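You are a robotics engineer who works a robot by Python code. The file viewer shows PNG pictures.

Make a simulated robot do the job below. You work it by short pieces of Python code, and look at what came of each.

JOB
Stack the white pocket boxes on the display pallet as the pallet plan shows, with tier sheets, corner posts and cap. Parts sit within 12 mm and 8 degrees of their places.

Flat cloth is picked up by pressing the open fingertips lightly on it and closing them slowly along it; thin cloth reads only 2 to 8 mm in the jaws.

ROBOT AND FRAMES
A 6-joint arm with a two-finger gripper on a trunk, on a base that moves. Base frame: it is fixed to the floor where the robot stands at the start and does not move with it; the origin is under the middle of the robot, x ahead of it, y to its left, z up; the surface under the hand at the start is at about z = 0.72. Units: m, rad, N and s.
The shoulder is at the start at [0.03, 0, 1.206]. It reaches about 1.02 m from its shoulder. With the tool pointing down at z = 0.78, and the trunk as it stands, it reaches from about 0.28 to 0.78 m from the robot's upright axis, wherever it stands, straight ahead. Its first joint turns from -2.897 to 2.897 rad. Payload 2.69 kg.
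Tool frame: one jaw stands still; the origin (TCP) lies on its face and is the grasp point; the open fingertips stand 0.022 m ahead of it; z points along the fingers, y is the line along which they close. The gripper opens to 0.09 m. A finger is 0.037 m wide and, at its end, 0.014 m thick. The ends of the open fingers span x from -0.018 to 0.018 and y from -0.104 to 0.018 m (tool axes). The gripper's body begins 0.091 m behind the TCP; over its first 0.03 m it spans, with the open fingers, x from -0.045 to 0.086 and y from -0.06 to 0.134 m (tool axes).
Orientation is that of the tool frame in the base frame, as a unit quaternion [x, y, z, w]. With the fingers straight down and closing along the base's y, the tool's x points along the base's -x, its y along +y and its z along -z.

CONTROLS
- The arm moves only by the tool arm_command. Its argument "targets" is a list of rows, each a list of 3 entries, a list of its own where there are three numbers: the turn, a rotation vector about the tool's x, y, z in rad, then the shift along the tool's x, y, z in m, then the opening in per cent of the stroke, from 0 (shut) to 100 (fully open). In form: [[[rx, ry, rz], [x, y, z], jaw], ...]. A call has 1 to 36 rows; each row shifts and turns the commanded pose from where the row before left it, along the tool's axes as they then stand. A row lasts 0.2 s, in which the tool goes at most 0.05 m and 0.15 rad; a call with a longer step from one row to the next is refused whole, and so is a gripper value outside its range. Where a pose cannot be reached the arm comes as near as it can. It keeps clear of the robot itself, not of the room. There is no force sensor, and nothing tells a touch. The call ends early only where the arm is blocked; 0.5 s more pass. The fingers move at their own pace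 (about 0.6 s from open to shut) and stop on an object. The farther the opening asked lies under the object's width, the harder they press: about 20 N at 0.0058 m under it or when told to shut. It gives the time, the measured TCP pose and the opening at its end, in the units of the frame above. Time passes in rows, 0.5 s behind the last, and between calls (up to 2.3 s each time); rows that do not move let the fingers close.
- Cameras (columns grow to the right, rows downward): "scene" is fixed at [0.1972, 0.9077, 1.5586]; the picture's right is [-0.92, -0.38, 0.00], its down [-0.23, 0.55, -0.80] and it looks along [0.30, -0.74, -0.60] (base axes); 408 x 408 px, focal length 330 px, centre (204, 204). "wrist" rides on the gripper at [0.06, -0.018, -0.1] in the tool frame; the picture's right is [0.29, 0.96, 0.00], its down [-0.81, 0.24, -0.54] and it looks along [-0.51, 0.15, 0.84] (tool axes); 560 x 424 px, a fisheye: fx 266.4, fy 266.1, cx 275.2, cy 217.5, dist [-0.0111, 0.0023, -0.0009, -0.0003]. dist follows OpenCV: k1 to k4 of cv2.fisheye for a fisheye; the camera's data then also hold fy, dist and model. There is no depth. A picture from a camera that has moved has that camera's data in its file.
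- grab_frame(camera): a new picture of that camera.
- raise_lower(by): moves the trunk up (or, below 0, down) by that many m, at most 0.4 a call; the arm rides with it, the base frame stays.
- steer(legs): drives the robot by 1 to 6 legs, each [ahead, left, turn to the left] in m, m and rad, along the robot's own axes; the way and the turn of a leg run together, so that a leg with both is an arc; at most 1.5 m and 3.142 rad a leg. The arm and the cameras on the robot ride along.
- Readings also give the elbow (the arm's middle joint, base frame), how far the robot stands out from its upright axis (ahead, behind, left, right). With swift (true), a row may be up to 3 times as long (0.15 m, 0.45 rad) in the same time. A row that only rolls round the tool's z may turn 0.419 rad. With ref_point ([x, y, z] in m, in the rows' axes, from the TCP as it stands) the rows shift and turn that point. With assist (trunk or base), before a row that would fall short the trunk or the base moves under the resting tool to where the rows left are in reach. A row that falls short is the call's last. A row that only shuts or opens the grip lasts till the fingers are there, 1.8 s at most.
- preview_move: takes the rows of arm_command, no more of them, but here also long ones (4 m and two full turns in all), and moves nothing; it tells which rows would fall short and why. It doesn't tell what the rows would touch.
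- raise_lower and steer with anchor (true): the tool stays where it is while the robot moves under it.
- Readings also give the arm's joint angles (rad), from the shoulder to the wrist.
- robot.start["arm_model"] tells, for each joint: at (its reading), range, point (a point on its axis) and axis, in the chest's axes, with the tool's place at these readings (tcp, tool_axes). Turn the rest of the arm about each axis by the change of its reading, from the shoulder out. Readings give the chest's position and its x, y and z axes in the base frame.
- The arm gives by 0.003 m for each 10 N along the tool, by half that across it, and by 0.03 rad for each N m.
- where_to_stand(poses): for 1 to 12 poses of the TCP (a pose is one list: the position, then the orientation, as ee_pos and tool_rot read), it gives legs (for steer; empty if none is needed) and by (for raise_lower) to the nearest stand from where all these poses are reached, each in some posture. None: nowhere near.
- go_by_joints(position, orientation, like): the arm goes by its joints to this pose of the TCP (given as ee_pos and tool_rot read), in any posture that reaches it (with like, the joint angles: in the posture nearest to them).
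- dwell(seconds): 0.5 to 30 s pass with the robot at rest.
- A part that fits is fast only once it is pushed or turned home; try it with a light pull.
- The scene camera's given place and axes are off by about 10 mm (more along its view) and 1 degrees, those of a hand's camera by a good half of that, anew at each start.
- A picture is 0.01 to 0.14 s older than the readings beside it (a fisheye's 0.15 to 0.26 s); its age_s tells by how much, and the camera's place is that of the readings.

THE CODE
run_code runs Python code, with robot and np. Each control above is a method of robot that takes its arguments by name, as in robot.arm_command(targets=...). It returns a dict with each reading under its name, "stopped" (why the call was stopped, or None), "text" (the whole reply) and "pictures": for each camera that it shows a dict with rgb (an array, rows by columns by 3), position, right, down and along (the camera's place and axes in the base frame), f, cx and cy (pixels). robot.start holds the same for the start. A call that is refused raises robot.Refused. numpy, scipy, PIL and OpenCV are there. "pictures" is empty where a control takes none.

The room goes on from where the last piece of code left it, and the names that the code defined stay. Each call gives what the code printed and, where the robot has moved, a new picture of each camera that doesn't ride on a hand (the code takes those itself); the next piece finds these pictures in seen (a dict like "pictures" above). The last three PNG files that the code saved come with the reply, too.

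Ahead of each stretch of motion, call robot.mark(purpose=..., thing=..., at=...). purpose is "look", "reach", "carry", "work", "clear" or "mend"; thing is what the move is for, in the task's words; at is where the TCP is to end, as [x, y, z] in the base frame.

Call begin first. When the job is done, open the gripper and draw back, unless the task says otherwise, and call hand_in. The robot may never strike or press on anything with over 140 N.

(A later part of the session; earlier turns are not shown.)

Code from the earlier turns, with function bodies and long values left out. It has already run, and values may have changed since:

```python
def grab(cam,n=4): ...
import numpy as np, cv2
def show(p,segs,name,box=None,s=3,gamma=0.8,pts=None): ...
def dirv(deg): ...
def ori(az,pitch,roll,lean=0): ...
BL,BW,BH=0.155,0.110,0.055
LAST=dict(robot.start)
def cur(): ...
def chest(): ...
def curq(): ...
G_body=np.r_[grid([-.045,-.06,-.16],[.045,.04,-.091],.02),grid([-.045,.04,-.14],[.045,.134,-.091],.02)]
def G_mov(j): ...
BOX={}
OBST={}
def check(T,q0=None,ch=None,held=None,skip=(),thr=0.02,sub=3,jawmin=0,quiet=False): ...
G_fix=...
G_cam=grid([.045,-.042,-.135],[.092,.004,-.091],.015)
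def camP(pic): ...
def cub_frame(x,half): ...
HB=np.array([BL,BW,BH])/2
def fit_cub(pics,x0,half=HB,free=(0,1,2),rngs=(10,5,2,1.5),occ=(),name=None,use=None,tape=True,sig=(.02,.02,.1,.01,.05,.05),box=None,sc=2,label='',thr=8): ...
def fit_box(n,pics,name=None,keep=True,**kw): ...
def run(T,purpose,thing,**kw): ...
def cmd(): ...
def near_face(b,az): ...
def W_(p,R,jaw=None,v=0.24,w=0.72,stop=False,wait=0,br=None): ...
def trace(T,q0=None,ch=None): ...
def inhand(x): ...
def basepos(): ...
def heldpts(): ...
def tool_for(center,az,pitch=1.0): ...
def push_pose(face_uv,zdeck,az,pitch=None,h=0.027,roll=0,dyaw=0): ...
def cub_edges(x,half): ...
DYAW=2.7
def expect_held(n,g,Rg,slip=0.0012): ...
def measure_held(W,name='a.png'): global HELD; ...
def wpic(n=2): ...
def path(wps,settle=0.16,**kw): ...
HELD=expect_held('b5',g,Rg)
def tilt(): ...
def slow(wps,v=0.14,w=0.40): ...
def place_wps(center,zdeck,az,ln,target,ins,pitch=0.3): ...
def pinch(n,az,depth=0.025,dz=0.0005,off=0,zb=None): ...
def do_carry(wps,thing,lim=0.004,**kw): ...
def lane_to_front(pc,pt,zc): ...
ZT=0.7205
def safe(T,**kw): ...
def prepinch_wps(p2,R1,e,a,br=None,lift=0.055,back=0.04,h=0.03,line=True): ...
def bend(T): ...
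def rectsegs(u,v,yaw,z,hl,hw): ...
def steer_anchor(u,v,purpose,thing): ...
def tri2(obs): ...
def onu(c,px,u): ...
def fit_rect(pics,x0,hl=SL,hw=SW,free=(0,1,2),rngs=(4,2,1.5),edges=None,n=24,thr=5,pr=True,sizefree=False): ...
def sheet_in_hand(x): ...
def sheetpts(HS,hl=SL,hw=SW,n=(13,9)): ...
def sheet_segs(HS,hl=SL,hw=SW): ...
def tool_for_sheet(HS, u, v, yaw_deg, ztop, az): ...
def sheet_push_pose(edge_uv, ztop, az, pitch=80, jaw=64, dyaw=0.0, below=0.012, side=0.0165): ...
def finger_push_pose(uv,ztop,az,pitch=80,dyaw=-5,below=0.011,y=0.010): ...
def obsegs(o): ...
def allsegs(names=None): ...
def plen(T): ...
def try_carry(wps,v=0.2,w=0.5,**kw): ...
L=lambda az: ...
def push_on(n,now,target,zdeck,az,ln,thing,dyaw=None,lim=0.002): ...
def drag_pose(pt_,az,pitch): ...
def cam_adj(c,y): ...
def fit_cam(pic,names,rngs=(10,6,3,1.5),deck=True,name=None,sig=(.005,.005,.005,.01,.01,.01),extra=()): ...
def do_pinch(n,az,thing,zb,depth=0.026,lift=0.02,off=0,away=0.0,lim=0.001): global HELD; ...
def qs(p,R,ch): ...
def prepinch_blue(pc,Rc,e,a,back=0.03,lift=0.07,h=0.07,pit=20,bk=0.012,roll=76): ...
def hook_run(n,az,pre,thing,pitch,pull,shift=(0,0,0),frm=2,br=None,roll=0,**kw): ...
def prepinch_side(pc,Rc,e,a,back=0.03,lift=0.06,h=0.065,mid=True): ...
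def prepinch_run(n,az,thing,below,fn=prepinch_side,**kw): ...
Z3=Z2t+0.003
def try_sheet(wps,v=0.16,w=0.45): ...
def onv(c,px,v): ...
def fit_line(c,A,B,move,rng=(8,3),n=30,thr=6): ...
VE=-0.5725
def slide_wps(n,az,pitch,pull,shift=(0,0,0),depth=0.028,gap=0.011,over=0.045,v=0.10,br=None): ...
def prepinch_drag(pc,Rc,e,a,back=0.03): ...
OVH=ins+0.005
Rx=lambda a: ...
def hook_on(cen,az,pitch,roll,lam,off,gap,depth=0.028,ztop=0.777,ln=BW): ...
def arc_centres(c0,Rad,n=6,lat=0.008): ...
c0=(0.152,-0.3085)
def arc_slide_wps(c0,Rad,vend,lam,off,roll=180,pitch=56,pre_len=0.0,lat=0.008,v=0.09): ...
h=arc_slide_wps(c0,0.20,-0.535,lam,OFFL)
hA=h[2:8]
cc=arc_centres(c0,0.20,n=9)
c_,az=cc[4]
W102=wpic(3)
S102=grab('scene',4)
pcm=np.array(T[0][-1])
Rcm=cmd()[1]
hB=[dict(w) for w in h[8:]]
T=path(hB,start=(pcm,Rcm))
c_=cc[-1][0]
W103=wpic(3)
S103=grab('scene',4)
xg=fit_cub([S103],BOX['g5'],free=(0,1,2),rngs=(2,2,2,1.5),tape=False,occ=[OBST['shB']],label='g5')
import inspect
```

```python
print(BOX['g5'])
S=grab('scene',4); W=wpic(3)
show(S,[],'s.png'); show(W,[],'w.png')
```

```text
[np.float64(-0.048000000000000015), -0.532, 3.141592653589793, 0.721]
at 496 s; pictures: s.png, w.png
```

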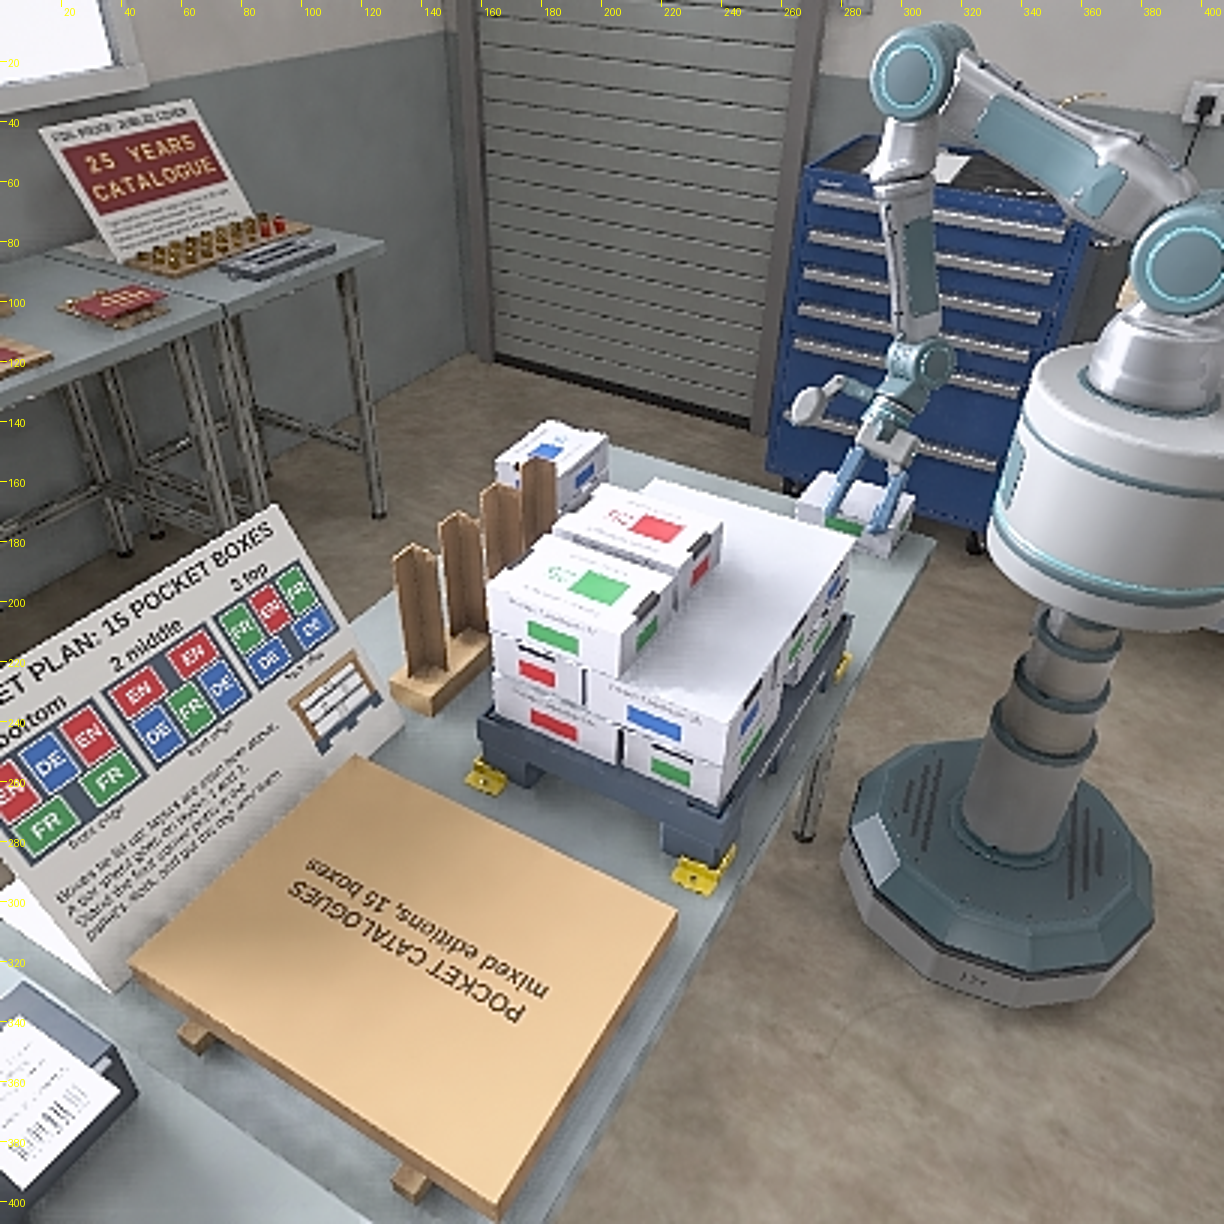

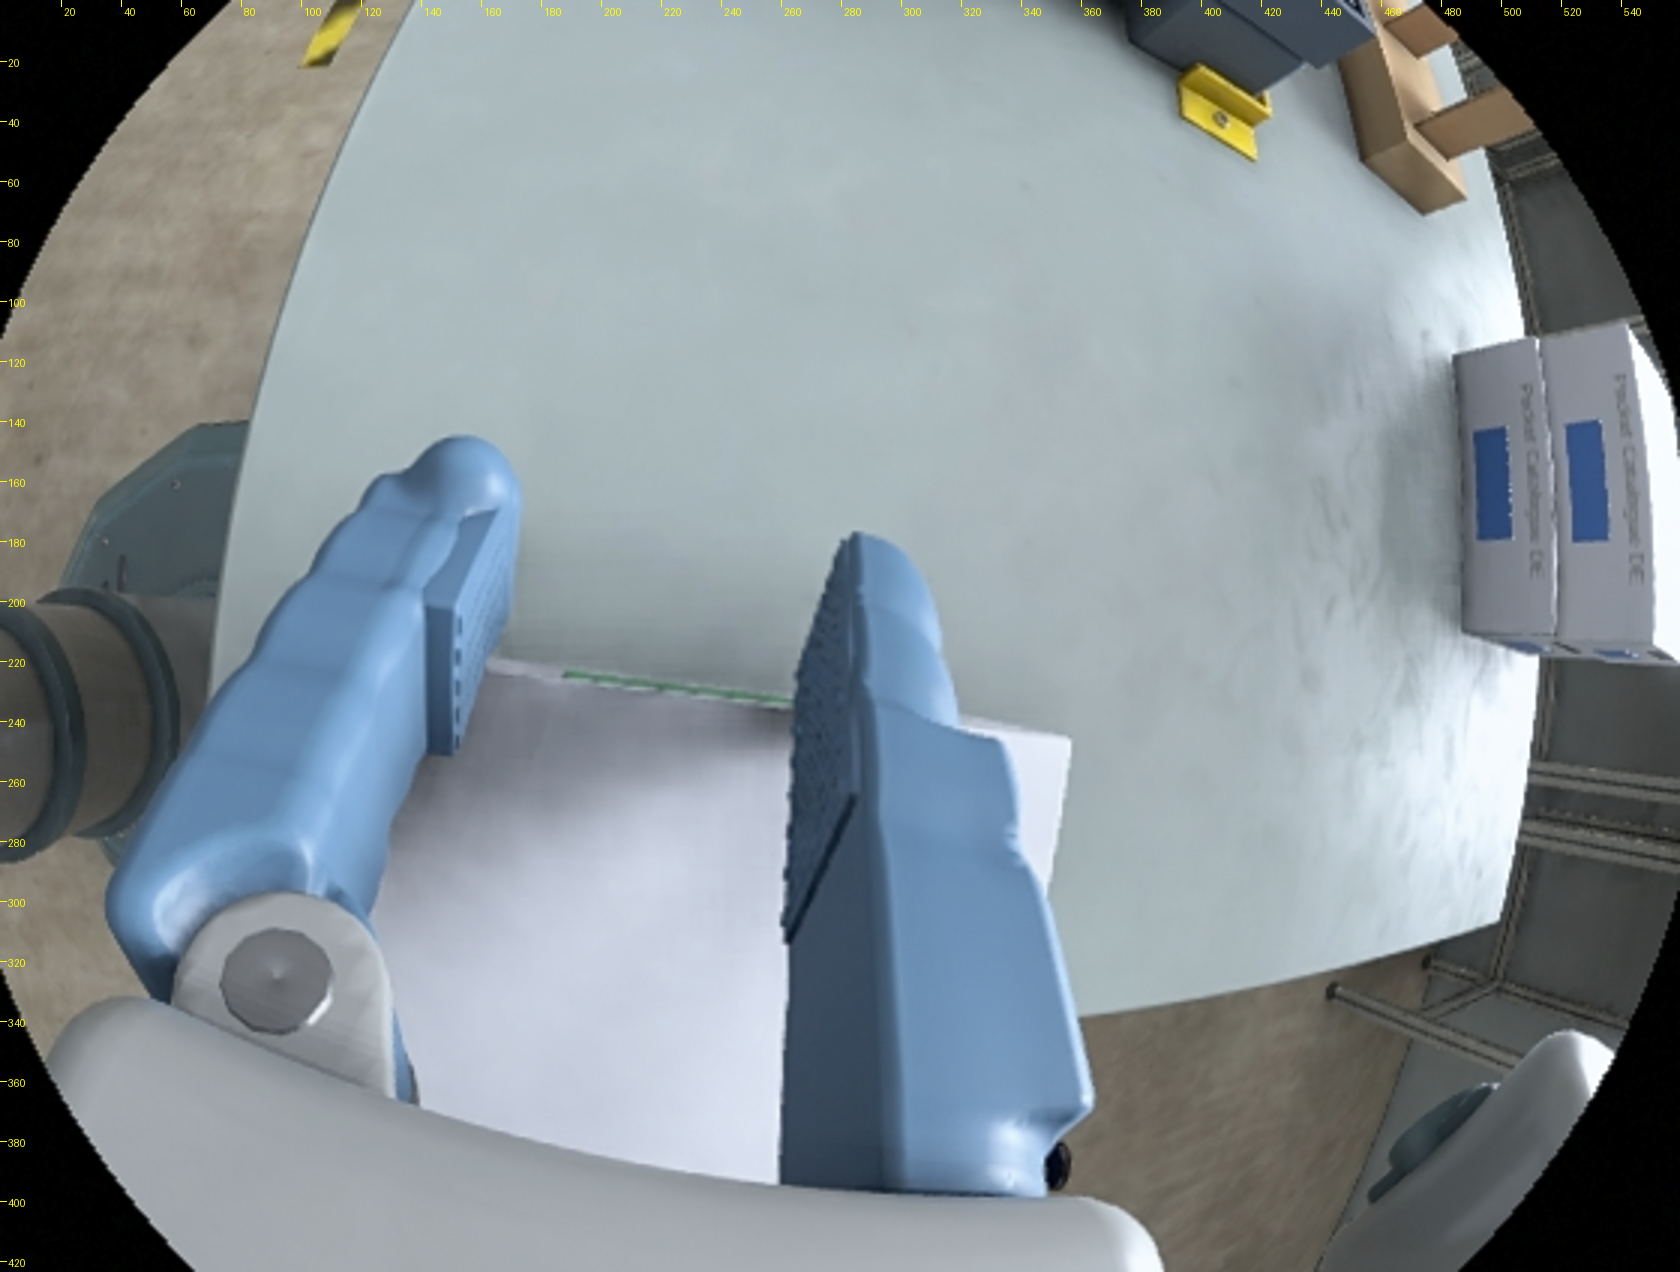

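```python
BOX['g5']=[-0.0464,-0.5295,np.pi,0.721]
print(ori(90,0,90).round(2)); print(ori(90,0,-90).round(2)); print(ori(90,72,0).round(2))
pc,Rc=cmd()
T=path([W_(pc+[0,-0.022,0.0005],Rc,v=0.04)])
print(len(T[0]),T[0][0],T[0][-1])
run(T,'work','green FR box')
print(cur())
BOX['g5'][1]-=0.022
W=wpic(3); S=grab('scene',4)
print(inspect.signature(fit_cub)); 
x=fit_cub([W],[BOX['g5'][0],BOX['g5'][1],np.pi,0.721,0,0],free=(0,1,2),rngs=(10,5,2,1.5),tape=False,name='a.png')
print(x)
```

```text
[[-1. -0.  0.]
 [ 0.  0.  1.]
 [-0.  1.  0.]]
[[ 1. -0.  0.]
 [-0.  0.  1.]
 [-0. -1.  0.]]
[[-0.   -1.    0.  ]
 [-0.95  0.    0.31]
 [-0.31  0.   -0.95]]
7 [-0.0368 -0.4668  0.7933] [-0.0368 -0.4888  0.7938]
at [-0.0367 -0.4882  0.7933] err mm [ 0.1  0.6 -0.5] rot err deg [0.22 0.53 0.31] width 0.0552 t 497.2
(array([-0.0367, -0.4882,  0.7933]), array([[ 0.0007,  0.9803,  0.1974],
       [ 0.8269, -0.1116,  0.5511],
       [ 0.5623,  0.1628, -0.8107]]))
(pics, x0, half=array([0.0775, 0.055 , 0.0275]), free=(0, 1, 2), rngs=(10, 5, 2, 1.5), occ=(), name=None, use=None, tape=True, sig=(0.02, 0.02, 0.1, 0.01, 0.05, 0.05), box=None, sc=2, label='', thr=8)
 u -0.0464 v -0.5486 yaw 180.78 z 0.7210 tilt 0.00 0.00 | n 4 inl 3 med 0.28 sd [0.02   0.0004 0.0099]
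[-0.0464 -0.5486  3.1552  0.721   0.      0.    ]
at 497 s; pictures: scene, a.png
```

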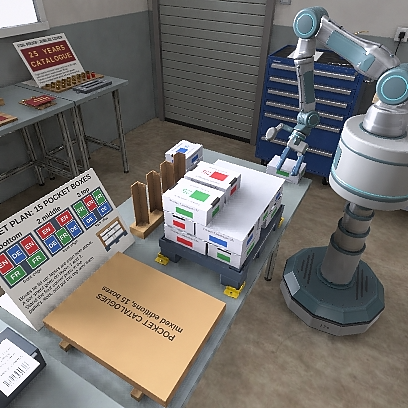

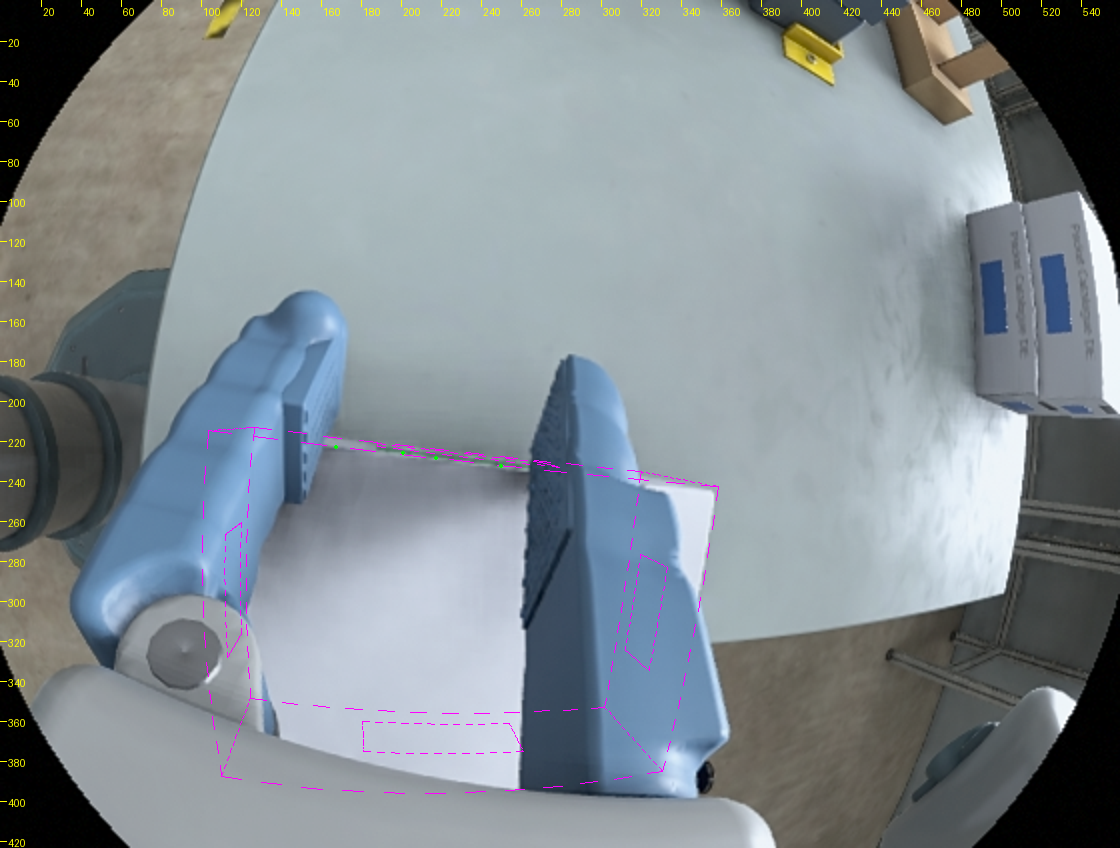

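```python
BOX['g5']=[-0.0464,-0.5497,np.pi,0.721]
def prepinch_g5(pc,Rc,e,a,back=0.03):
    d=dirv(a)
    return [W_(pc+d*0.008+[0,0,0.014],Rc,v=0.12),W_(pc+[0,-0.004,0.052],ori(a,52,172)@Rx(np.radians(-9))),W_(e-d*0.005+[0,0,0.088],ori(a,32,125),70),W_(e-d*(back+0.012)+[0,0,0.032],ori(a,6,93),80),W_(e-d*back+[0,0,0.005],ori(a,0,90),80,v=0.08)]
e,a,ln=near_face(BOX['g5'],90); print(e,a,ln)
pc,Rc=cmd(); T=path(prepinch_g5(pc,Rc,e,a)); 
q,bad,mg,wd=check(T,frm=2); print(len(T[0]),bend(T)); print(q[::3].round(2))
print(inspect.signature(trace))
```

```text
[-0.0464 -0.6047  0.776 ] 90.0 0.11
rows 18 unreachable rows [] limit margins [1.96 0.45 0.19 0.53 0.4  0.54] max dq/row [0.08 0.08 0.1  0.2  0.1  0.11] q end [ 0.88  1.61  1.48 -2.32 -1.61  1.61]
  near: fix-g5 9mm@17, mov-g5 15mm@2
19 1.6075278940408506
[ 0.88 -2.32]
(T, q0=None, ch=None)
at 497 s; pictures: none, as the robot has not moved
```

```python
safe(T,frm=2); run(T,'reach','green FR box'); W=wpic(3)
x=fit_cub([W],[BOX['g5'][0],BOX['g5'][1],np.pi,0.721,np.pi,0],free=(0,1,2,3),rngs=(8,5,3,1.5),tape=False,name='a.png')
print(x,cur())
```

```text
rows 18 unreachable rows [] limit margins [1.96 0.45 0.19 0.53 0.4  0.54] max dq/row [0.08 0.08 0.1  0.2  0.1  0.11] q end [ 0.88  1.61  1.48 -2.32 -1.61  1.61]
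  near: fix-g5 9mm@17, mov-g5 15mm@2
at [-0.0437 -0.6362  0.7779] err mm [ 2.7 -1.5 -3.1] rot err deg [-0.02  0.4   0.13] width 0.0719 t 501.9
 u -0.0473 v -0.5494 yaw 180.40 z 0.7210 tilt 180.00 0.00 | n 83 inl 78 med 0.18 sd [0.0002 0.0002 0.0035 0.    ]
[-0.0473 -0.5494  3.1485  0.721   3.1416  0.    ] (array([-0.0436, -0.6365,  0.7781]), array([[-1.    ,  0.0074, -0.0033],
       [-0.0033, -0.0009,  1.    ],
       [ 0.0074,  1.    ,  0.0009]]))
at 502 s; pictures: scene, a.png
```

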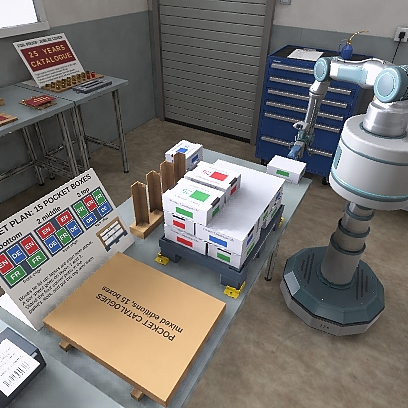

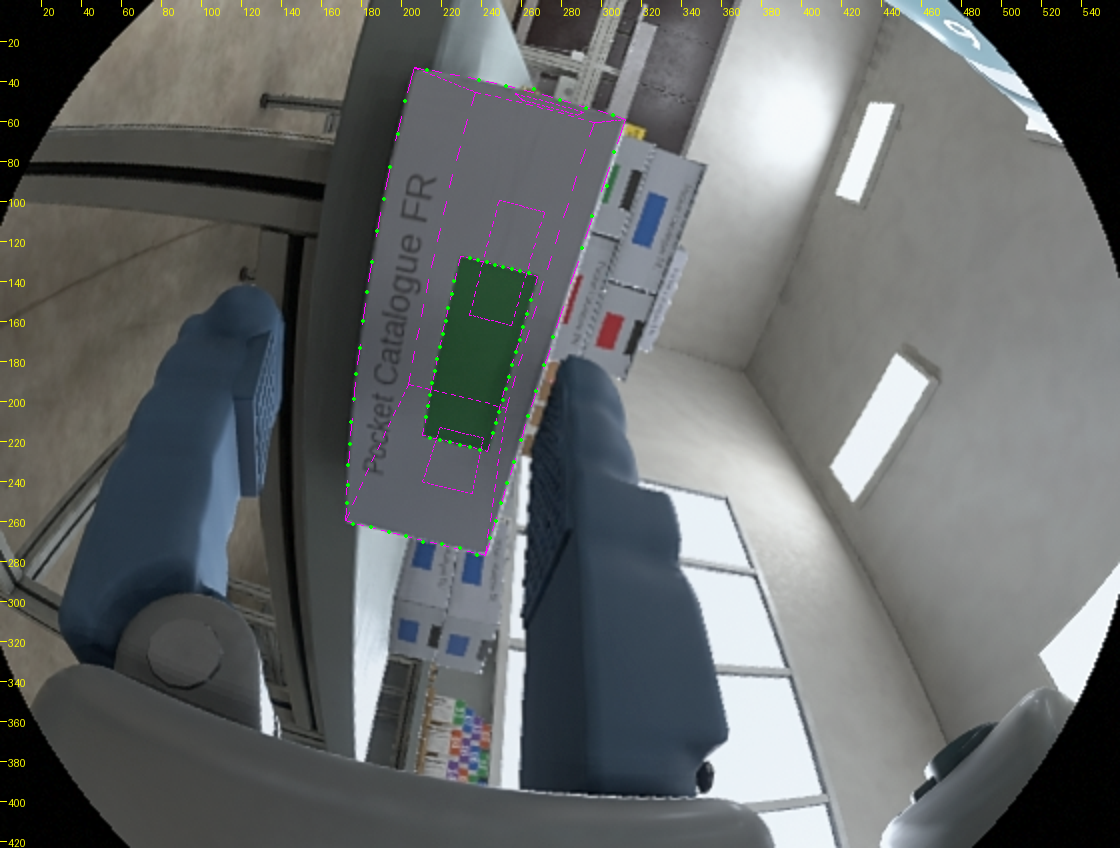

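```python
BOX['g5']=[-0.0473,-0.5494,np.radians(180.2),0.721]
wps,g,Rg,d=pinch('g5',90,0.027,zb=0.7212)
for w in wps: print(w['p'].round(4),w['jaw'],w['v'],w['stop'],w['wait'])
print(g,Rg.round(3)); H=expect_held('g5',g,Rg,0); print(H)
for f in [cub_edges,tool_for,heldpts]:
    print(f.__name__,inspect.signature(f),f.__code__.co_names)
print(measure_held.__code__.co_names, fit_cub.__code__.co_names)
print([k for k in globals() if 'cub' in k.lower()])
print(OVH,DYAW,HELD)
print(G_fix.min(0),G_fix.max(0),G_body.min(0),G_body.max(0),G_cam.min(0),G_cam.max(0),G_mov(61).min(0),G_mov(61).max(0))
```

```text
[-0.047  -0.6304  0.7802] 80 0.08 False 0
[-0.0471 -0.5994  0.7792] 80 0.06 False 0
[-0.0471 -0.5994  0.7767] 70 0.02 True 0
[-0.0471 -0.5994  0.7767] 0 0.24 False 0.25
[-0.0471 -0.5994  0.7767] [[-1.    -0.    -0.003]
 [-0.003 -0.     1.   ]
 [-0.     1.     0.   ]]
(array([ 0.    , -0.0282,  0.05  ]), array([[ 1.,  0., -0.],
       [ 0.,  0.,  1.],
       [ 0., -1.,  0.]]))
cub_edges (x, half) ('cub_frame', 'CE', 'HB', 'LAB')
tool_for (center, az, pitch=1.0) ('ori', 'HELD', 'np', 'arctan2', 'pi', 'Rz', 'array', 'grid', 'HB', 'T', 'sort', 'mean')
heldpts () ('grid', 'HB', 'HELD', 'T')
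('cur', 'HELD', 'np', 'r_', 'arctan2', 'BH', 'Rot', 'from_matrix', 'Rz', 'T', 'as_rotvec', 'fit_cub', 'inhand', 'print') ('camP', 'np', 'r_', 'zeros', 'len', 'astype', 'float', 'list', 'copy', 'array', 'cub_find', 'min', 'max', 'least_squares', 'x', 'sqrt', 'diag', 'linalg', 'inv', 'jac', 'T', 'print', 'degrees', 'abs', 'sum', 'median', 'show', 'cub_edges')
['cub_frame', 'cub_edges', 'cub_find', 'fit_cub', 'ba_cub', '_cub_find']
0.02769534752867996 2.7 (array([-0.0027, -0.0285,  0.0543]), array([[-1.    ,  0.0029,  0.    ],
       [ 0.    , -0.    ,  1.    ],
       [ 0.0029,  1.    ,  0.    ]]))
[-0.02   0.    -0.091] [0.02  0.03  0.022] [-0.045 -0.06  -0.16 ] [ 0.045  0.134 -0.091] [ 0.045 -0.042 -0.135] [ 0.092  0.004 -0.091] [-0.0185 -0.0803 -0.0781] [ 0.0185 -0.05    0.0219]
at 502 s; pictures: none, as the robot has not moved
```

```python
HELD_old=HELD; HELD=(H[0],H[1]@Rx(np.pi)); bg5=BOX.pop('g5')
print(chest()[0], BOX.keys())
p0=g+[0,0,0.02]
def flip_wps():
    return [W_(np.array([-0.035,-0.595,0.85]),ori(90,18,90)),
      W_(np.array([-0.015,-0.555,0.905]),ori(90,52,80)),
      W_(np.array([0.0,-0.52,0.93]),ori(90,68,45)),
      W_(np.array([0.015,-0.48,0.945]),ori(90,72,0)),
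      W_(np.array([0.03,-0.44,0.955]),ori(90,68,-45)),
      W_(np.array([0.045,-0.385,0.96]),ori(90,52,-80)),
      W_(np.array([0.055,-0.31,0.96]),ori(90,16,-90)),
      W_(np.array([0.0585,-0.235,0.945]),ori(90,0,-90)),
      W_(np.array([0.0585,-0.216,0.938]),ori(90,0,-90),v=0.04)]
q0=qs(p0,Rg,chest()); print(q0)
T=path(slow(flip_wps(),0.17,0.45),sm=0.5,start=(p0,Rg))
q,bad,mg,wd=check(T,held=heldpts(),jawmin=64)
print(bend(T)); print(trace(T))
BOX['g5']=bg5
```

```text
[-0.4123 -0.5637  1.2053] dict_keys(['b1', 'b2', 'r5', 'b5', 'g4', 'g3', 'r4', 'r3', 'r2', 'b4', 'g2', 'b3', 'g1', 'r1'])
[[0.82, 1.56, 1.6, 0.88, 1.56, -1.58], [0.82, 1.56, 1.6, -2.26, -1.56, 1.56]]
rows 60 unreachable rows [] limit margins [2.04 0.51 0.27 0.6  0.45 1.44] max dq/row [0.05 0.09 0.08 0.07 0.08 0.14] q end [-0.1   1.22  1.86 -1.34 -1.56 -1.51]
  near: fix-shB 8mm@59, mov-table 11mm@0, fix-r2 12mm@59, held-shB 12mm@52, held-r2 16mm@52, held-b3 16mm@52
1.5394281352862715
0 [-0.047 -0.599  0.797] az 90 pitch -0 [ 0.88  1.61  1.48 -2.32 -1.61  1.61] 80
1 [-0.046 -0.599  0.8  ] az 90 pitch 1 [ 0.82  1.54  1.62 -2.26 -1.54  1.56] 80
2 [-0.044 -0.598  0.809] az 90 pitch 4 [ 0.81  1.48  1.68 -2.25 -1.48  1.56] 80
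3 [-0.041 -0.597  0.824] az 90 pitch 9 [ 0.8   1.4   1.76 -2.24 -1.4   1.56] 80
4 [-0.038 -0.596  0.838] az 90 pitch 14 [ 0.79  1.31  1.84 -2.23 -1.32  1.56] 80
5 [-0.034 -0.593  0.85 ] az 90 pitch 19 [ 0.77  1.23  1.9  -2.21 -1.24  1.56] 80
6 [-0.031 -0.588  0.86 ] az 90 pitch 24 [ 0.74  1.16  1.96 -2.19 -1.16  1.56] 80
7 [-0.029 -0.582  0.868] az 91 pitch 29 [ 0.71  1.1   2.02 -2.17 -1.08  1.55] 80
8 [-0.026 -0.576  0.876] az 91 pitch 34 [ 0.67  1.03  2.07 -2.14 -1.    1.54] 80
9 [-0.023 -0.571  0.883] az 91 pitch 39 [ 0.63  0.97  2.12 -2.12 -0.92  1.53] 80
10 [-0.02  -0.565  0.891] az 91 pitch 44 [ 0.59  0.9   2.17 -2.1  -0.84  1.53] 80
11 [-0.017 -0.559  0.899] az 91 pitch 48 [ 0.54  0.84  2.21 -2.07 -0.77  1.54] 80
12 [-0.015 -0.554  0.905] az 91 pitch 52 [ 0.5   0.8   2.23 -2.07 -0.71  1.53] 80
13 [-0.013 -0.549  0.909] az 91 pitch 55 [ 0.46  0.77  2.25 -2.08 -0.67  1.5 ] 80
14 [-0.011 -0.545  0.912] az 92 pitch 57 [ 0.43  0.75  2.25 -2.09 -0.64  1.47] 80
15 [-0.009 -0.54   0.916] az 92 pitch 59 [ 0.4   0.73  2.26 -2.1  -0.61  1.43] 80
16 [-0.007 -0.535  0.919] az 93 pitch 61 [ 0.37  0.7   2.27 -2.11 -0.57  1.4 ] 80
17 [-0.005 -0.531  0.922] az 92 pitch 63 [ 0.34  0.68  2.28 -2.12 -0.54  1.36] 80
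18 [-0.003 -0.526  0.926] az 92 pitch 65 [ 0.31  0.66  2.29 -2.13 -0.5   1.32] 80
19 [-0.001 -0.522  0.929] az 91 pitch 67 [ 0.28  0.64  2.29 -2.14 -0.47  1.28] 80
20 [ 0.001 -0.517  0.931] az 90 pitch 68 [ 0.25  0.63  2.29 -2.16 -0.46  1.23] 80
21 [ 0.003 -0.512  0.933] az 91 pitch 69 [ 0.24  0.63  2.29 -2.17 -0.45  1.18] 80
22 [ 0.005 -0.508  0.935] az 91 pitch 69 [ 0.22  0.62  2.29 -2.19 -0.45  1.12] 80
23 [ 0.006 -0.503  0.936] az 91 pitch 70 [ 0.2   0.62  2.28 -2.2  -0.44  1.06] 80
24 [ 0.008 -0.499  0.938] az 91 pitch 70 [ 0.19  0.61  2.28 -2.22 -0.44  1.01] 80
25 [ 0.01  -0.495  0.94 ] az 91 pitch 71 [ 0.17  0.61  2.28 -2.23 -0.43  0.95] 80
26 [ 0.011 -0.49   0.941] az 91 pitch 71 [ 0.16  0.6   2.28 -2.24 -0.43  0.89] 80
27 [ 0.013 -0.486  0.943] az 91 pitch 71 [ 0.14  0.6   2.27 -2.26 -0.42  0.83] 80
28 [ 0.015 -0.481  0.944] az 90 pitch 72 [ 0.13  0.59  2.27 -2.26 -0.42  0.76] 80
29 [ 0.016 -0.477  0.946] az 90 pitch 72 [ 0.12  0.59  2.27 -2.26 -0.42  0.68] 80
30 [ 0.018 -0.472  0.947] az 89 pitch 71 [ 0.11  0.59  2.26 -2.24 -0.42  0.59] 80
31 [ 0.02  -0.468  0.948] az 89 pitch 71 [ 0.1   0.59  2.26 -2.23 -0.43  0.5 ] 80
32 [ 0.021 -0.463  0.949] az 89 pitch 70 [ 0.1   0.59  2.26 -2.22 -0.43  0.4 ] 80
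33 [ 0.023 -0.459  0.95 ] az 89 pitch 70 [ 0.09  0.59  2.25 -2.21 -0.44  0.32] 80
34 [ 0.025 -0.454  0.951] az 89 pitch 69 [ 0.08  0.59  2.24 -2.2  -0.45  0.23] 80
35 [ 0.026 -0.45   0.953] az 89 pitch 69 [ 0.08  0.6   2.24 -2.2  -0.46  0.14] 80
36 [ 0.028 -0.445  0.954] az 90 pitch 68 [ 0.07  0.6   2.23 -2.19 -0.47  0.06] 80
37 [ 0.03  -0.44   0.955] az 89 pitch 68 [ 0.07  0.6   2.23 -2.17 -0.48 -0.04] 80
38 [ 0.032 -0.434  0.956] az 89 pitch 66 [ 0.06  0.6   2.22 -2.12 -0.49 -0.17] 80
39 [ 0.034 -0.426  0.956] az 88 pitch 64 [ 0.07  0.61  2.22 -2.06 -0.51 -0.31] 80
40 [ 0.036 -0.419  0.957] az 88 pitch 62 [ 0.07  0.62  2.22 -2.   -0.54 -0.44] 80
41 [ 0.038 -0.412  0.958] az 88 pitch 60 [ 0.07  0.63  2.21 -1.95 -0.57 -0.56] 80
42 [ 0.04  -0.405  0.958] az 88 pitch 58 [ 0.07  0.64  2.2  -1.92 -0.6  -0.68] 80
43 [ 0.042 -0.397  0.959] az 88 pitch 56 [ 0.07  0.66  2.19 -1.89 -0.63 -0.78] 80
44 [ 0.044 -0.39   0.959] az 89 pitch 53 [ 0.07  0.67  2.18 -1.87 -0.67 -0.88] 80
45 [ 0.045 -0.382  0.96 ] az 89 pitch 50 [ 0.08  0.7   2.17 -1.83 -0.72 -0.98] 80
46 [ 0.047 -0.372  0.96 ] az 89 pitch 46 [ 0.09  0.73  2.16 -1.77 -0.79 -1.07] 80
47 [ 0.048 -0.362  0.96 ] az 89 pitch 41 [ 0.09  0.76  2.15 -1.71 -0.87 -1.16] 80
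48 [ 0.049 -0.352  0.96 ] az 89 pitch 36 [ 0.1   0.8   2.14 -1.67 -0.95 -1.24] 80
49 [ 0.051 -0.342  0.96 ] az 89 pitch 31 [ 0.1   0.85  2.12 -1.63 -1.03 -1.3 ] 80
50 [ 0.052 -0.331  0.96 ] az 89 pitch 26 [ 0.1   0.89  2.1  -1.6  -1.11 -1.36] 80
51 [ 0.053 -0.321  0.96 ] az 90 pitch 21 [ 0.1   0.94  2.07 -1.58 -1.19 -1.41] 80
52 [ 0.055 -0.308  0.959] az 90 pitch 17 [ 0.08  0.99  2.04 -1.55 -1.28 -1.45] 80
53 [ 0.056 -0.289  0.956] az 90 pitch 12 [ 0.05  1.05  2.01 -1.51 -1.36 -1.48] 80
54 [ 0.057 -0.266  0.951] az 90 pitch 7 [ 0.01  1.11  1.96 -1.45 -1.45 -1.5 ] 80
55 [ 0.058 -0.246  0.947] az 90 pitch 3 [-0.03  1.17  1.92 -1.41 -1.52 -1.51] 80
56 [ 0.058 -0.231  0.943] az 90 pitch 0 [-0.06  1.2   1.89 -1.37 -1.55 -1.52] 80
57 [ 0.058 -0.223  0.941] az 90 pitch -0 [-0.08  1.21  1.87 -1.36 -1.56 -1.51] 80
58 [ 0.058 -0.218  0.939] az 90 pitch -0 [-0.09  1.21  1.87 -1.35 -1.56 -1.51] 80
59 [ 0.058 -0.216  0.938] az 90 pitch -0 [-0.1   1.22  1.86 -1.34 -1.56 -1.51] 80
60 [ 0.058 -0.216  0.938] az 90 pitch -0 [-0.1   1.22  1.86 -1.34 -1.56 -1.51] 80
None
at 502 s; pictures: none, as the robot has not moved
```

```python
bg5=BOX.pop('g5')
T=path(wps+[W_(g+[0,0,0.02],Rg,v=0.05)])
safe(T,jawmin=64,lim=0.001); run(T,'reach','green FR box')
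W=wpic(3); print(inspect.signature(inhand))
p,R=cur(); c=p+R@HELD[0]
x=fit_cub([W],[c[0],c[1],np.pi,c[2]-BH/2,np.pi,0],free=(0,1,2,3,4,5),rngs=(8,5,3,1.5),tape=False,name='a.png')
print(cub_frame(x)); print(inhand(x)); print(LAST['width'])
```

```text
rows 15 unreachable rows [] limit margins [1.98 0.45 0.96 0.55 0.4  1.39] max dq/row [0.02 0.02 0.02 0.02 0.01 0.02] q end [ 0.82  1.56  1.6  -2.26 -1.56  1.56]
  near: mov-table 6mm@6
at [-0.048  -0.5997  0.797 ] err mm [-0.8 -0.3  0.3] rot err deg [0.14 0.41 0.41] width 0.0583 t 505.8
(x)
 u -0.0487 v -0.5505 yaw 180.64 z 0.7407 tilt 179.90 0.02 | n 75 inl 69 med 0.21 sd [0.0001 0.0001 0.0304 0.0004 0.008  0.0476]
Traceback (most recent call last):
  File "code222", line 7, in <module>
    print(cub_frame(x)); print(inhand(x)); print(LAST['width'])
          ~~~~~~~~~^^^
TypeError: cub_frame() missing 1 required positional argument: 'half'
at 506 s; pictures: scene, a.png
```

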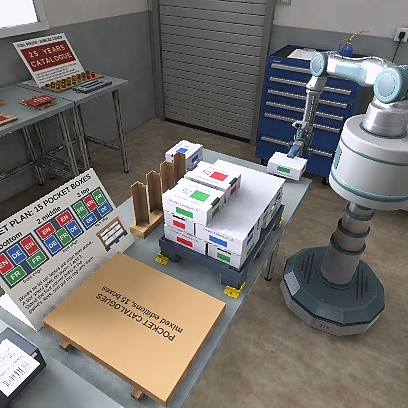

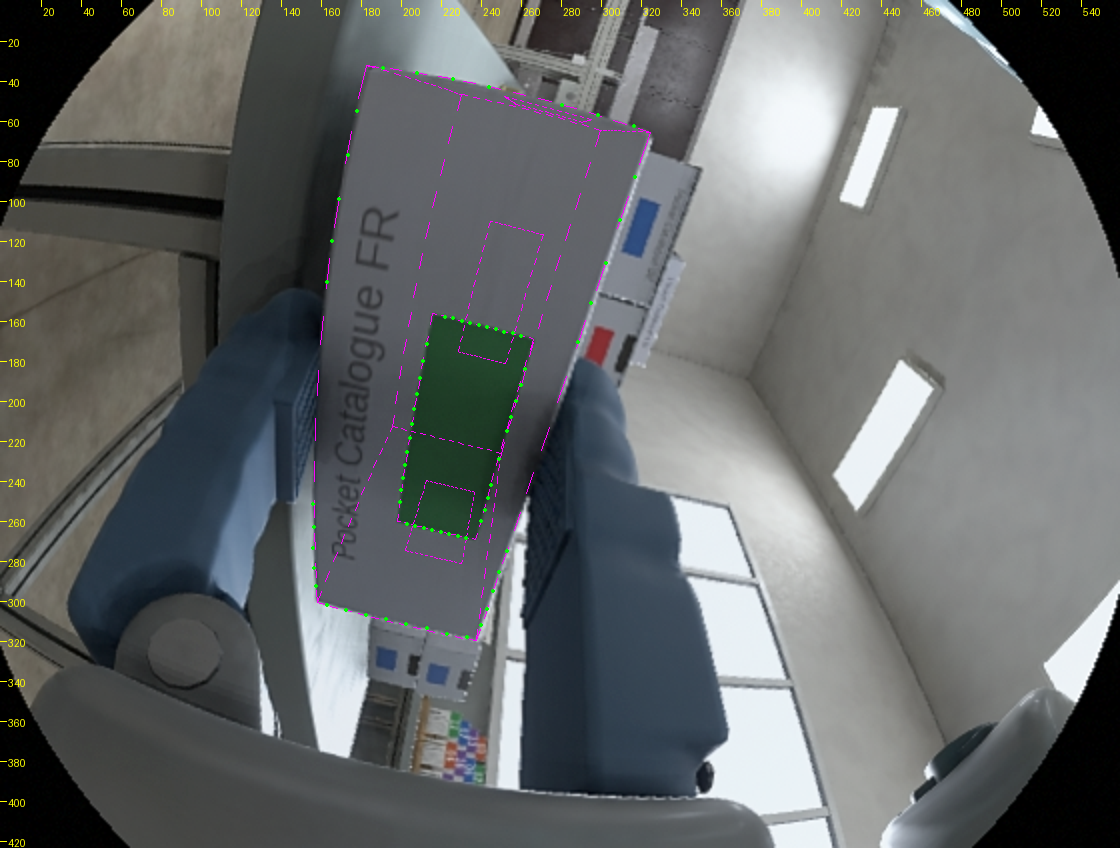

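```python
print(inhand(x), LAST['width'])
hx=inhand(x)
if hx is not None: HELD=hx
print(HELD)
def flip_wps():
    return [W_(np.array([-0.035,-0.595,0.85]),ori(90,20,90)),
      W_(np.array([-0.015,-0.555,0.905]),ori(90,52,78)),
      W_(np.array([0.0,-0.52,0.935]),ori(90,67,45)),
      W_(np.array([0.015,-0.48,0.955]),ori(90,71,0)),
      W_(np.array([0.03,-0.44,0.97]),ori(90,67,-45)),
      W_(np.array([0.045,-0.385,0.978]),ori(90,52,-78)),
      W_(np.array([0.055,-0.315,0.974]),ori(90,17,-90)),
      W_(np.array([0.0585,-0.24,0.948]),ori(90,0,-90)),
      W_(np.array([0.0585,-0.218,0.940]),ori(90,0,-90),v=0.04)]
T=path(slow(flip_wps(),0.18,0.6),sm=0.5)
q,bad,mg,wd=check(T,held=heldpts(),jawmin=64)
print(bend(T),len(T[0]),np.array(T[2])[[0,1,5,-1]])
```

```text
(array([-0.    , -0.0286,  0.0497]), array([[ 1.    ,  0.    , -0.0087],
       [-0.0087, -0.0003, -1.    ],
       [-0.    ,  1.    , -0.0003]])) 0.0583
(array([-0.    , -0.0286,  0.0497]), array([[ 1.    ,  0.    , -0.0087],
       [-0.0087, -0.0003, -1.    ],
       [-0.    ,  1.    , -0.0003]]))
rows 46 unreachable rows [] limit margins [2.04 0.51 0.27 0.6  0.45 1.44] max dq/row [0.06 0.11 0.1  0.08 0.11 0.17] q end [-0.09  1.21  1.87 -1.34 -1.56 -1.51]
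  near: mov-table 11mm@0, fix-shB 11mm@45, fix-r2 15mm@45, held-shB 18mm@45, held-table 20mm@0
1.532812932832402 47 [0. 0. 0. 0.]
at 506 s; pictures: none, as the robot has not moved
```

```python
safe(T,held=heldpts(),jawmin=64); run(T,'carry','green FR box')
W=wpic(3); p,R=cur(); c=p+R@HELD[0]; print(c,LAST['width'])
x=fit_cub([W],[c[0],c[1],0,c[2]-BH/2,0,0],free=(0,1,2,3,4,5),rngs=(8,5,3,1.5),tape=False,name='a.png')
print(inhand(x))
```

```text
rows 46 unreachable rows [] limit margins [2.04 0.51 0.27 0.6  0.45 1.44] max dq/row [0.06 0.11 0.1  0.08 0.11 0.17] q end [-0.09  1.21  1.87 -1.34 -1.56 -1.51]
  near: mov-table 11mm@0, fix-shB 11mm@45, fix-r2 15mm@45, held-shB 18mm@45, held-table 20mm@0
at [ 0.0579 -0.2166  0.9389] err mm [-0.6  1.4 -1.1] rot err deg [-0.    0.08  0.13] width 0.0578 t 516.4
[ 0.0574 -0.1672  0.9679] 0.0578
 u 0.0572 v -0.1669 yaw 0.18 z 0.9393 tilt -1.08 -0.20 | n 74 inl 62 med 0.16 sd [0.0002 0.0001 0.0025 0.0004 0.0084 0.0019]
(array([-0.0002, -0.0274,  0.0499]), array([[ 1.    , -0.0011, -0.0043],
       [-0.0043,  0.0168, -0.9999],
       [ 0.0012,  0.9999,  0.0168]]))
at 516 s; pictures: scene, a.png
```

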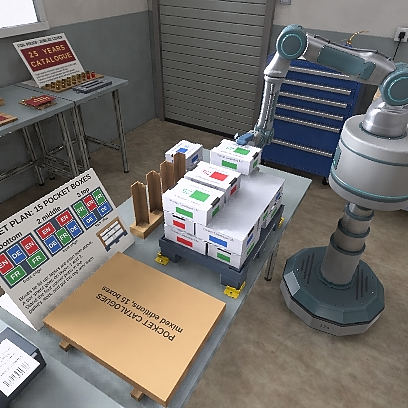

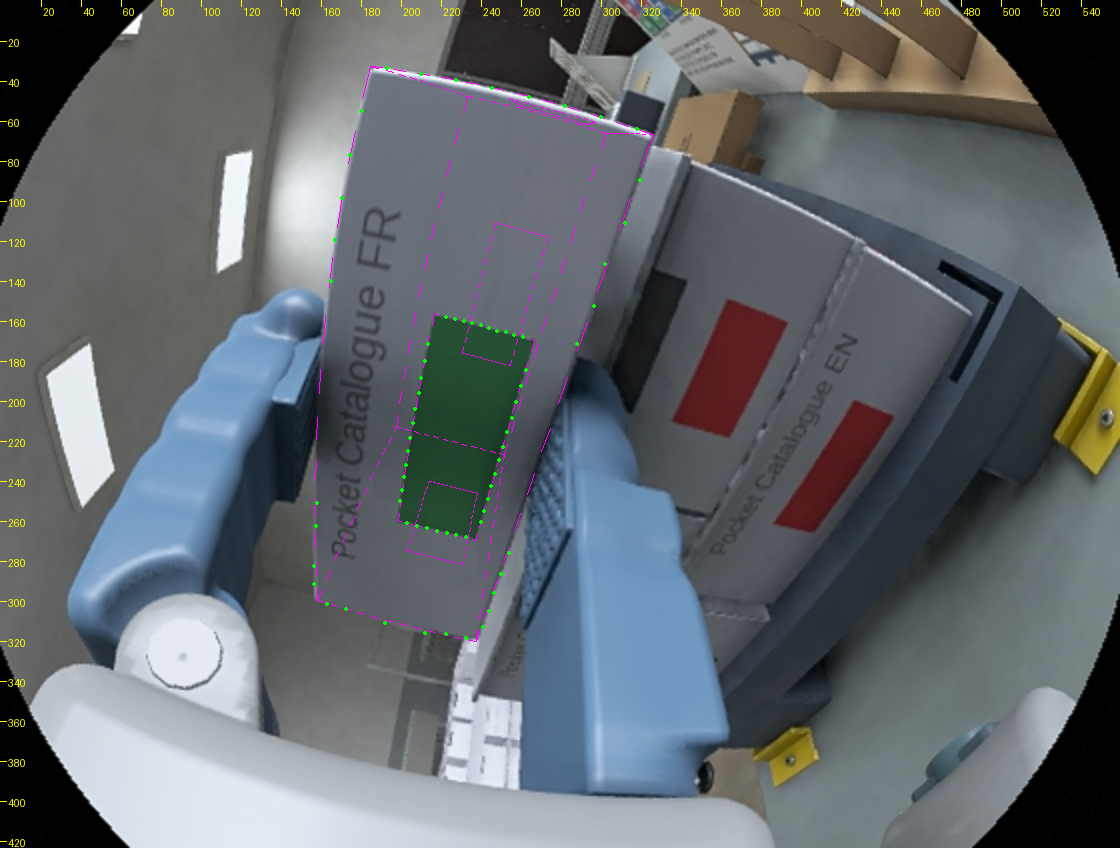

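```python
print(BOX['r2'],BOX['r1'],BOX['g1'],OBST['shB'])
x=fit_box('r2',[W],None,keep=False,free=(0,1,2,3),rngs=(6,4,2,1.5))
Hs=HELD
HELD=(np.array([0,-0.028,0.0499]),np.array([[1,0,0],[0,0,1],[0,-1,0.]]))
out=place_wps(np.array([0.0585,-0.164]),Z3,90,BW,np.array([0.058,-0.128]),0.027)
HELD=Hs
print(type(out),len(out))
for part in out:
    if isinstance(part,list):
        for w in part: print(w['p'].round(4),w['R'][:,2].round(2),w['R'][:,1].round(2),w['jaw'],w['v'],w['stop'],w['wait'])
        print()
    else: print(part)
print(push_pose(np.array([0.0585,-0.219]),Z3,90,dyaw=DYAW))
```

```text
[np.float64(0.07905981655238767), np.float64(-0.10648885923012022), np.float64(1.5677053696133483), np.float64(0.8645728002977151)] [0.0605, 0.0005, 0.0, np.float64(0.9240728002977151)] [0.0577, 0.1283, 0.0, np.float64(0.9240728002977151)] (array([-0.0005, -0.0012,  0.9211]), 0.0, array([0.1355, 0.1853, 0.0015]))
r2 u 0.0796 v -0.1071 yaw 90.00 z 0.8672 tilt 0.00 0.00 | n 68 inl 51 med 0.26 sd [0.0004 0.0003 0.0054 0.0002]
<class 'tuple'> 2
[ 0.0585 -0.2138  0.9806] [ 0.    1.   -0.01] [-0.    0.01  1.  ] None 0.06 False 0
[ 0.0585 -0.2138  0.9786] [ 0.    1.   -0.01] [-0.    0.01  1.  ] None 0.02 True 0
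[ 0.0585 -0.2138  0.9786] [ 0.    1.   -0.01] [-0.    0.01  1.  ] 70 0.24 False 0.35
[ 0.0585 -0.2138  0.9806] [ 0.    1.   -0.01] [-0.    0.01  1.  ] None 0.04 False 0
[ 0.0585 -0.2458  0.9826] [ 0.    1.   -0.01] [-0.    0.01  1.  ] None 0.1 False 0
[ 0.0585 -0.2538  0.9926] [ 0.    1.   -0.01] [-0.    0.01  1.  ] None 0.15 False 0
[ 0.0485 -0.2658  1.0086] [ 0.    0.94 -0.34] [-0.5   0.3   0.81] 66 0.24 False 0
[ 0.0297 -0.2633  0.971 ] [-0.03  0.57 -0.82] [-1.   -0.05  0.  ] 61 0.24 False 0
[ 0.0297 -0.2553  0.959 ] [-0.03  0.57 -0.82] [-1.   -0.05  0.  ] None 0.1 False 0

[ 0.0297 -0.2393  0.959 ] [-0.03  0.57 -0.82] [-1.   -0.05  0.  ] None 0.06 False 0
[ 0.0292 -0.2093  0.959 ] [-0.03  0.57 -0.82] [-1.   -0.05  0.  ] None 0.05 False 0

(array([ 0.0297, -0.2453,  0.959 ]), array([[ 0.0386, -0.9989, -0.027 ],
       [-0.8182, -0.0471,  0.5729],
       [-0.5736,  0.    , -0.8192]]))
at 516 s; pictures: none, as the robot has not moved
```

```python
Rt=ori(90,0,-90); pt=np.array([0.0588,-0.2142,Z3+0.0015]); pushw=out[1]; Rp=pushw[0]['R']
rel=[W_(pt+[0,0,0.003],Rt,v=0.05),W_(pt,Rt,v=0.02,stop=True),W_(pt,Rt,76,wait=0.35),W_(pt+[0,0,-0.005],Rt,v=0.03),W_(pt+[0,-0.032,-0.006],Rt,v=0.08),W_(pt+[0,-0.043,0.002],Rt,v=0.15),
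     W_(np.array([0.048,-0.274,0.955]),ori(90,22,-55),66),W_(np.array([0.0297,-0.2653,0.966]),Rp,61),W_(np.array([0.0297,-0.2553,0.959]),Rp,v=0.06)]
T=path(rel)
BOX['g5']=[0.0585,-0.1643,0.0,BOX['r1'][3]]
for i in range(len(T[0])): print(i,T[0][i].round(4),round(T[2][i]))
check(T,jawmin=64,skip=('g5',),to=12); check(T,frm=14); print(bend(T))
```

```text
0 [ 0.0575 -0.2169  0.9394] 0
1 [ 0.0578 -0.2163  0.9368] 0
2 [ 0.0584 -0.215   0.9301] 0
3 [ 0.0588 -0.2142  0.9252] 0
4 [ 0.0588 -0.2142  0.9241] 0
5 [ 0.0588 -0.2142  0.9241] 7
6 [ 0.0588 -0.2142  0.9241] 27
7 [ 0.0588 -0.2142  0.9241] 52
8 [ 0.0588 -0.2142  0.9241] 70
9 [ 0.0588 -0.2142  0.924 ] 76
10 [ 0.0588 -0.2147  0.922 ] 76
11 [ 0.0588 -0.2212  0.9193] 76
12 [ 0.0588 -0.2349  0.9186] 76
13 [ 0.0585 -0.2499  0.9228] 76
14 [ 0.0572 -0.2593  0.93  ] 75
15 [ 0.0552 -0.2629  0.9358] 73
16 [ 0.053  -0.2662  0.9415] 71
17 [ 0.0509 -0.2695  0.9472] 69
18 [ 0.0488 -0.2724  0.9525] 67
19 [ 0.0465 -0.2732  0.9557] 66
20 [ 0.0442 -0.2722  0.9573] 65
21 [ 0.0418 -0.2711  0.9587] 64
22 [ 0.0395 -0.2699  0.9601] 64
23 [ 0.0371 -0.2688  0.9615] 63
24 [ 0.0347 -0.2677  0.963 ] 62
25 [ 0.0324 -0.2666  0.9644] 62
26 [ 0.0304 -0.2641  0.9644] 61
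27 [ 0.0297 -0.2588  0.9614] 61
28 [ 0.0297 -0.2554  0.9591] 61
29 [ 0.0297 -0.2553  0.959 ] 61
rows 29 unreachable rows [] limit margins [2.62 0.8  0.39 1.1  0.44 1.46] max dq/row [0.03 0.06 0.05 0.11 0.09 0.24] q end [-0.24  0.69  2.11 -1.75 -0.59  0.61]
  near: fix-shB 6mm@2, fix-r2 8mm@3
rows 29 unreachable rows [] limit margins [2.62 0.8  0.39 1.1  0.44 1.46] max dq/row [0.03 0.06 0.05 0.11 0.09 0.24] q end [-0.24  0.69  2.11 -1.75 -0.59  0.61]
  near: mov-g5 8mm@28, fix-g5 11mm@28
0
at 516 s; pictures: none, as the robot has not moved
```

```python
rel[2]['wait']=0.55
T=path(rel); run(T,'carry','green FR box'); W=wpic(3)
x=fit_box('g5',[W],'a.png',free=(0,1,2,3),rngs=(8,5,3,1.5),sc=1.5)
```

```text
at [ 0.0306 -0.2561  0.9601] err mm [ 0.9 -0.8  1.1] rot err deg [0.13 0.33 0.34] width 0.0551 t 523.2
g5 u 0.0572 v -0.1672 yaw 1.39 z 0.9244 tilt 0.00 0.00 | n 55 inl 46 med 0.19 sd [0.0005 0.0004 0.0101 0.0002]
at 523 s; pictures: scene, a.png
```

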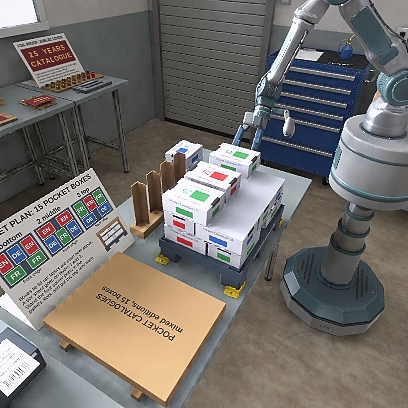

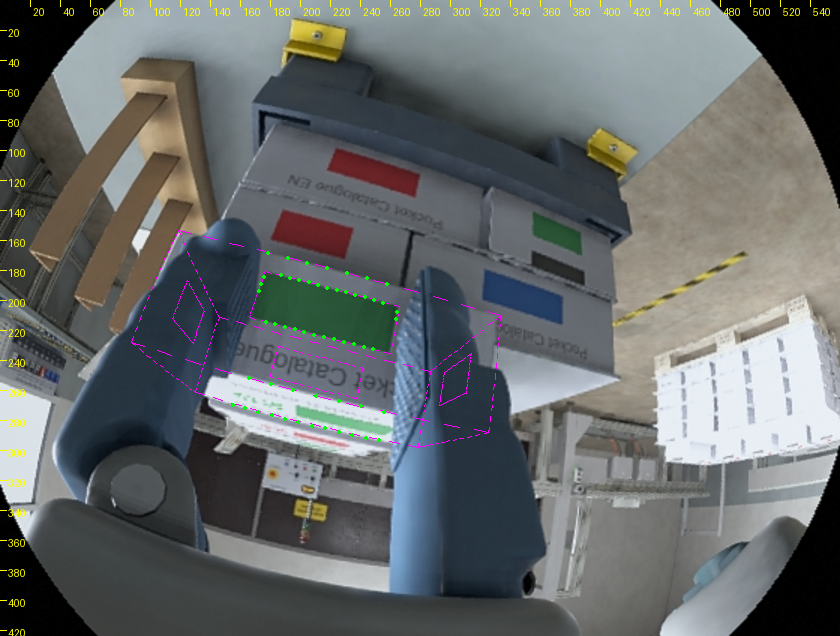

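```python
T=path([W_(np.array([0.0297,-0.2393,0.959]),Rp,v=0.06),W_(np.array([0.0294,-0.2072,0.959]),Rp,v=0.045)])
safe(T,skip=('g5',),lim=0.002); run(T,'carry','green FR box'); BOX['g5'][:3]=[0.058,-0.128,0.0]
W=wpic(3); S=grab('scene',3)
x=fit_box('g5',[W],'a.png',keep=False,free=(0,1,2,3),rngs=(8,5,3,1.5),sc=1.5)
fit_box('r2',[W],None,keep=False,free=(0,1,2,3),rngs=(6,4,2,1.5))
fit_box('g5',[S],None,keep=False,free=(0,1,2),rngs=(2,1.5));fit_box('r1',[S],None,keep=False,free=(0,1,2),rngs=(2,1.5))
show(S,allsegs(['g5','r1','g1']),'s.png',box=(140,120,310,300),s=6)
```

```text
rows 8 unreachable rows [] limit margins [2.53 1.34 0.46 1.1  1.42 2.31] max dq/row [0.02 0.   0.01 0.01 0.01 0.01] q end [-0.33  0.72  2.04 -1.74 -0.56  0.69]
  near: mov-shB 19mm@7
at [ 0.0302 -0.2079  0.9586] err mm [ 0.8 -0.7 -0.4] rot err deg [-0.1   0.28  0.16] width 0.0551 t 524.9
g5 u 0.0617 v -0.1295 yaw 0.26 z 0.9248 tilt 0.00 0.00 | n 49 inl 44 med 0.15 sd [0.0003 0.0004 0.0108 0.0001]
r2 u 0.0764 v -0.1065 yaw 91.58 z 0.8672 tilt 0.00 0.00 | n 64 inl 46 med 0.41 sd [0.0004 0.0003 0.0059 0.0003]
g5 u 0.0589 v -0.1292 yaw -0.06 z 0.9241 tilt 0.00 0.00 | n 84 inl 76 med 0.18 sd [0.0004 0.0006 0.0069]
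r1 u 0.0608 v 0.0012 yaw 0.06 z 0.9241 tilt 0.00 0.00 | n 80 inl 65 med 0.15 sd [0.0004 0.0005 0.0068]
at 525 s; pictures: scene, a.png, s.png
```

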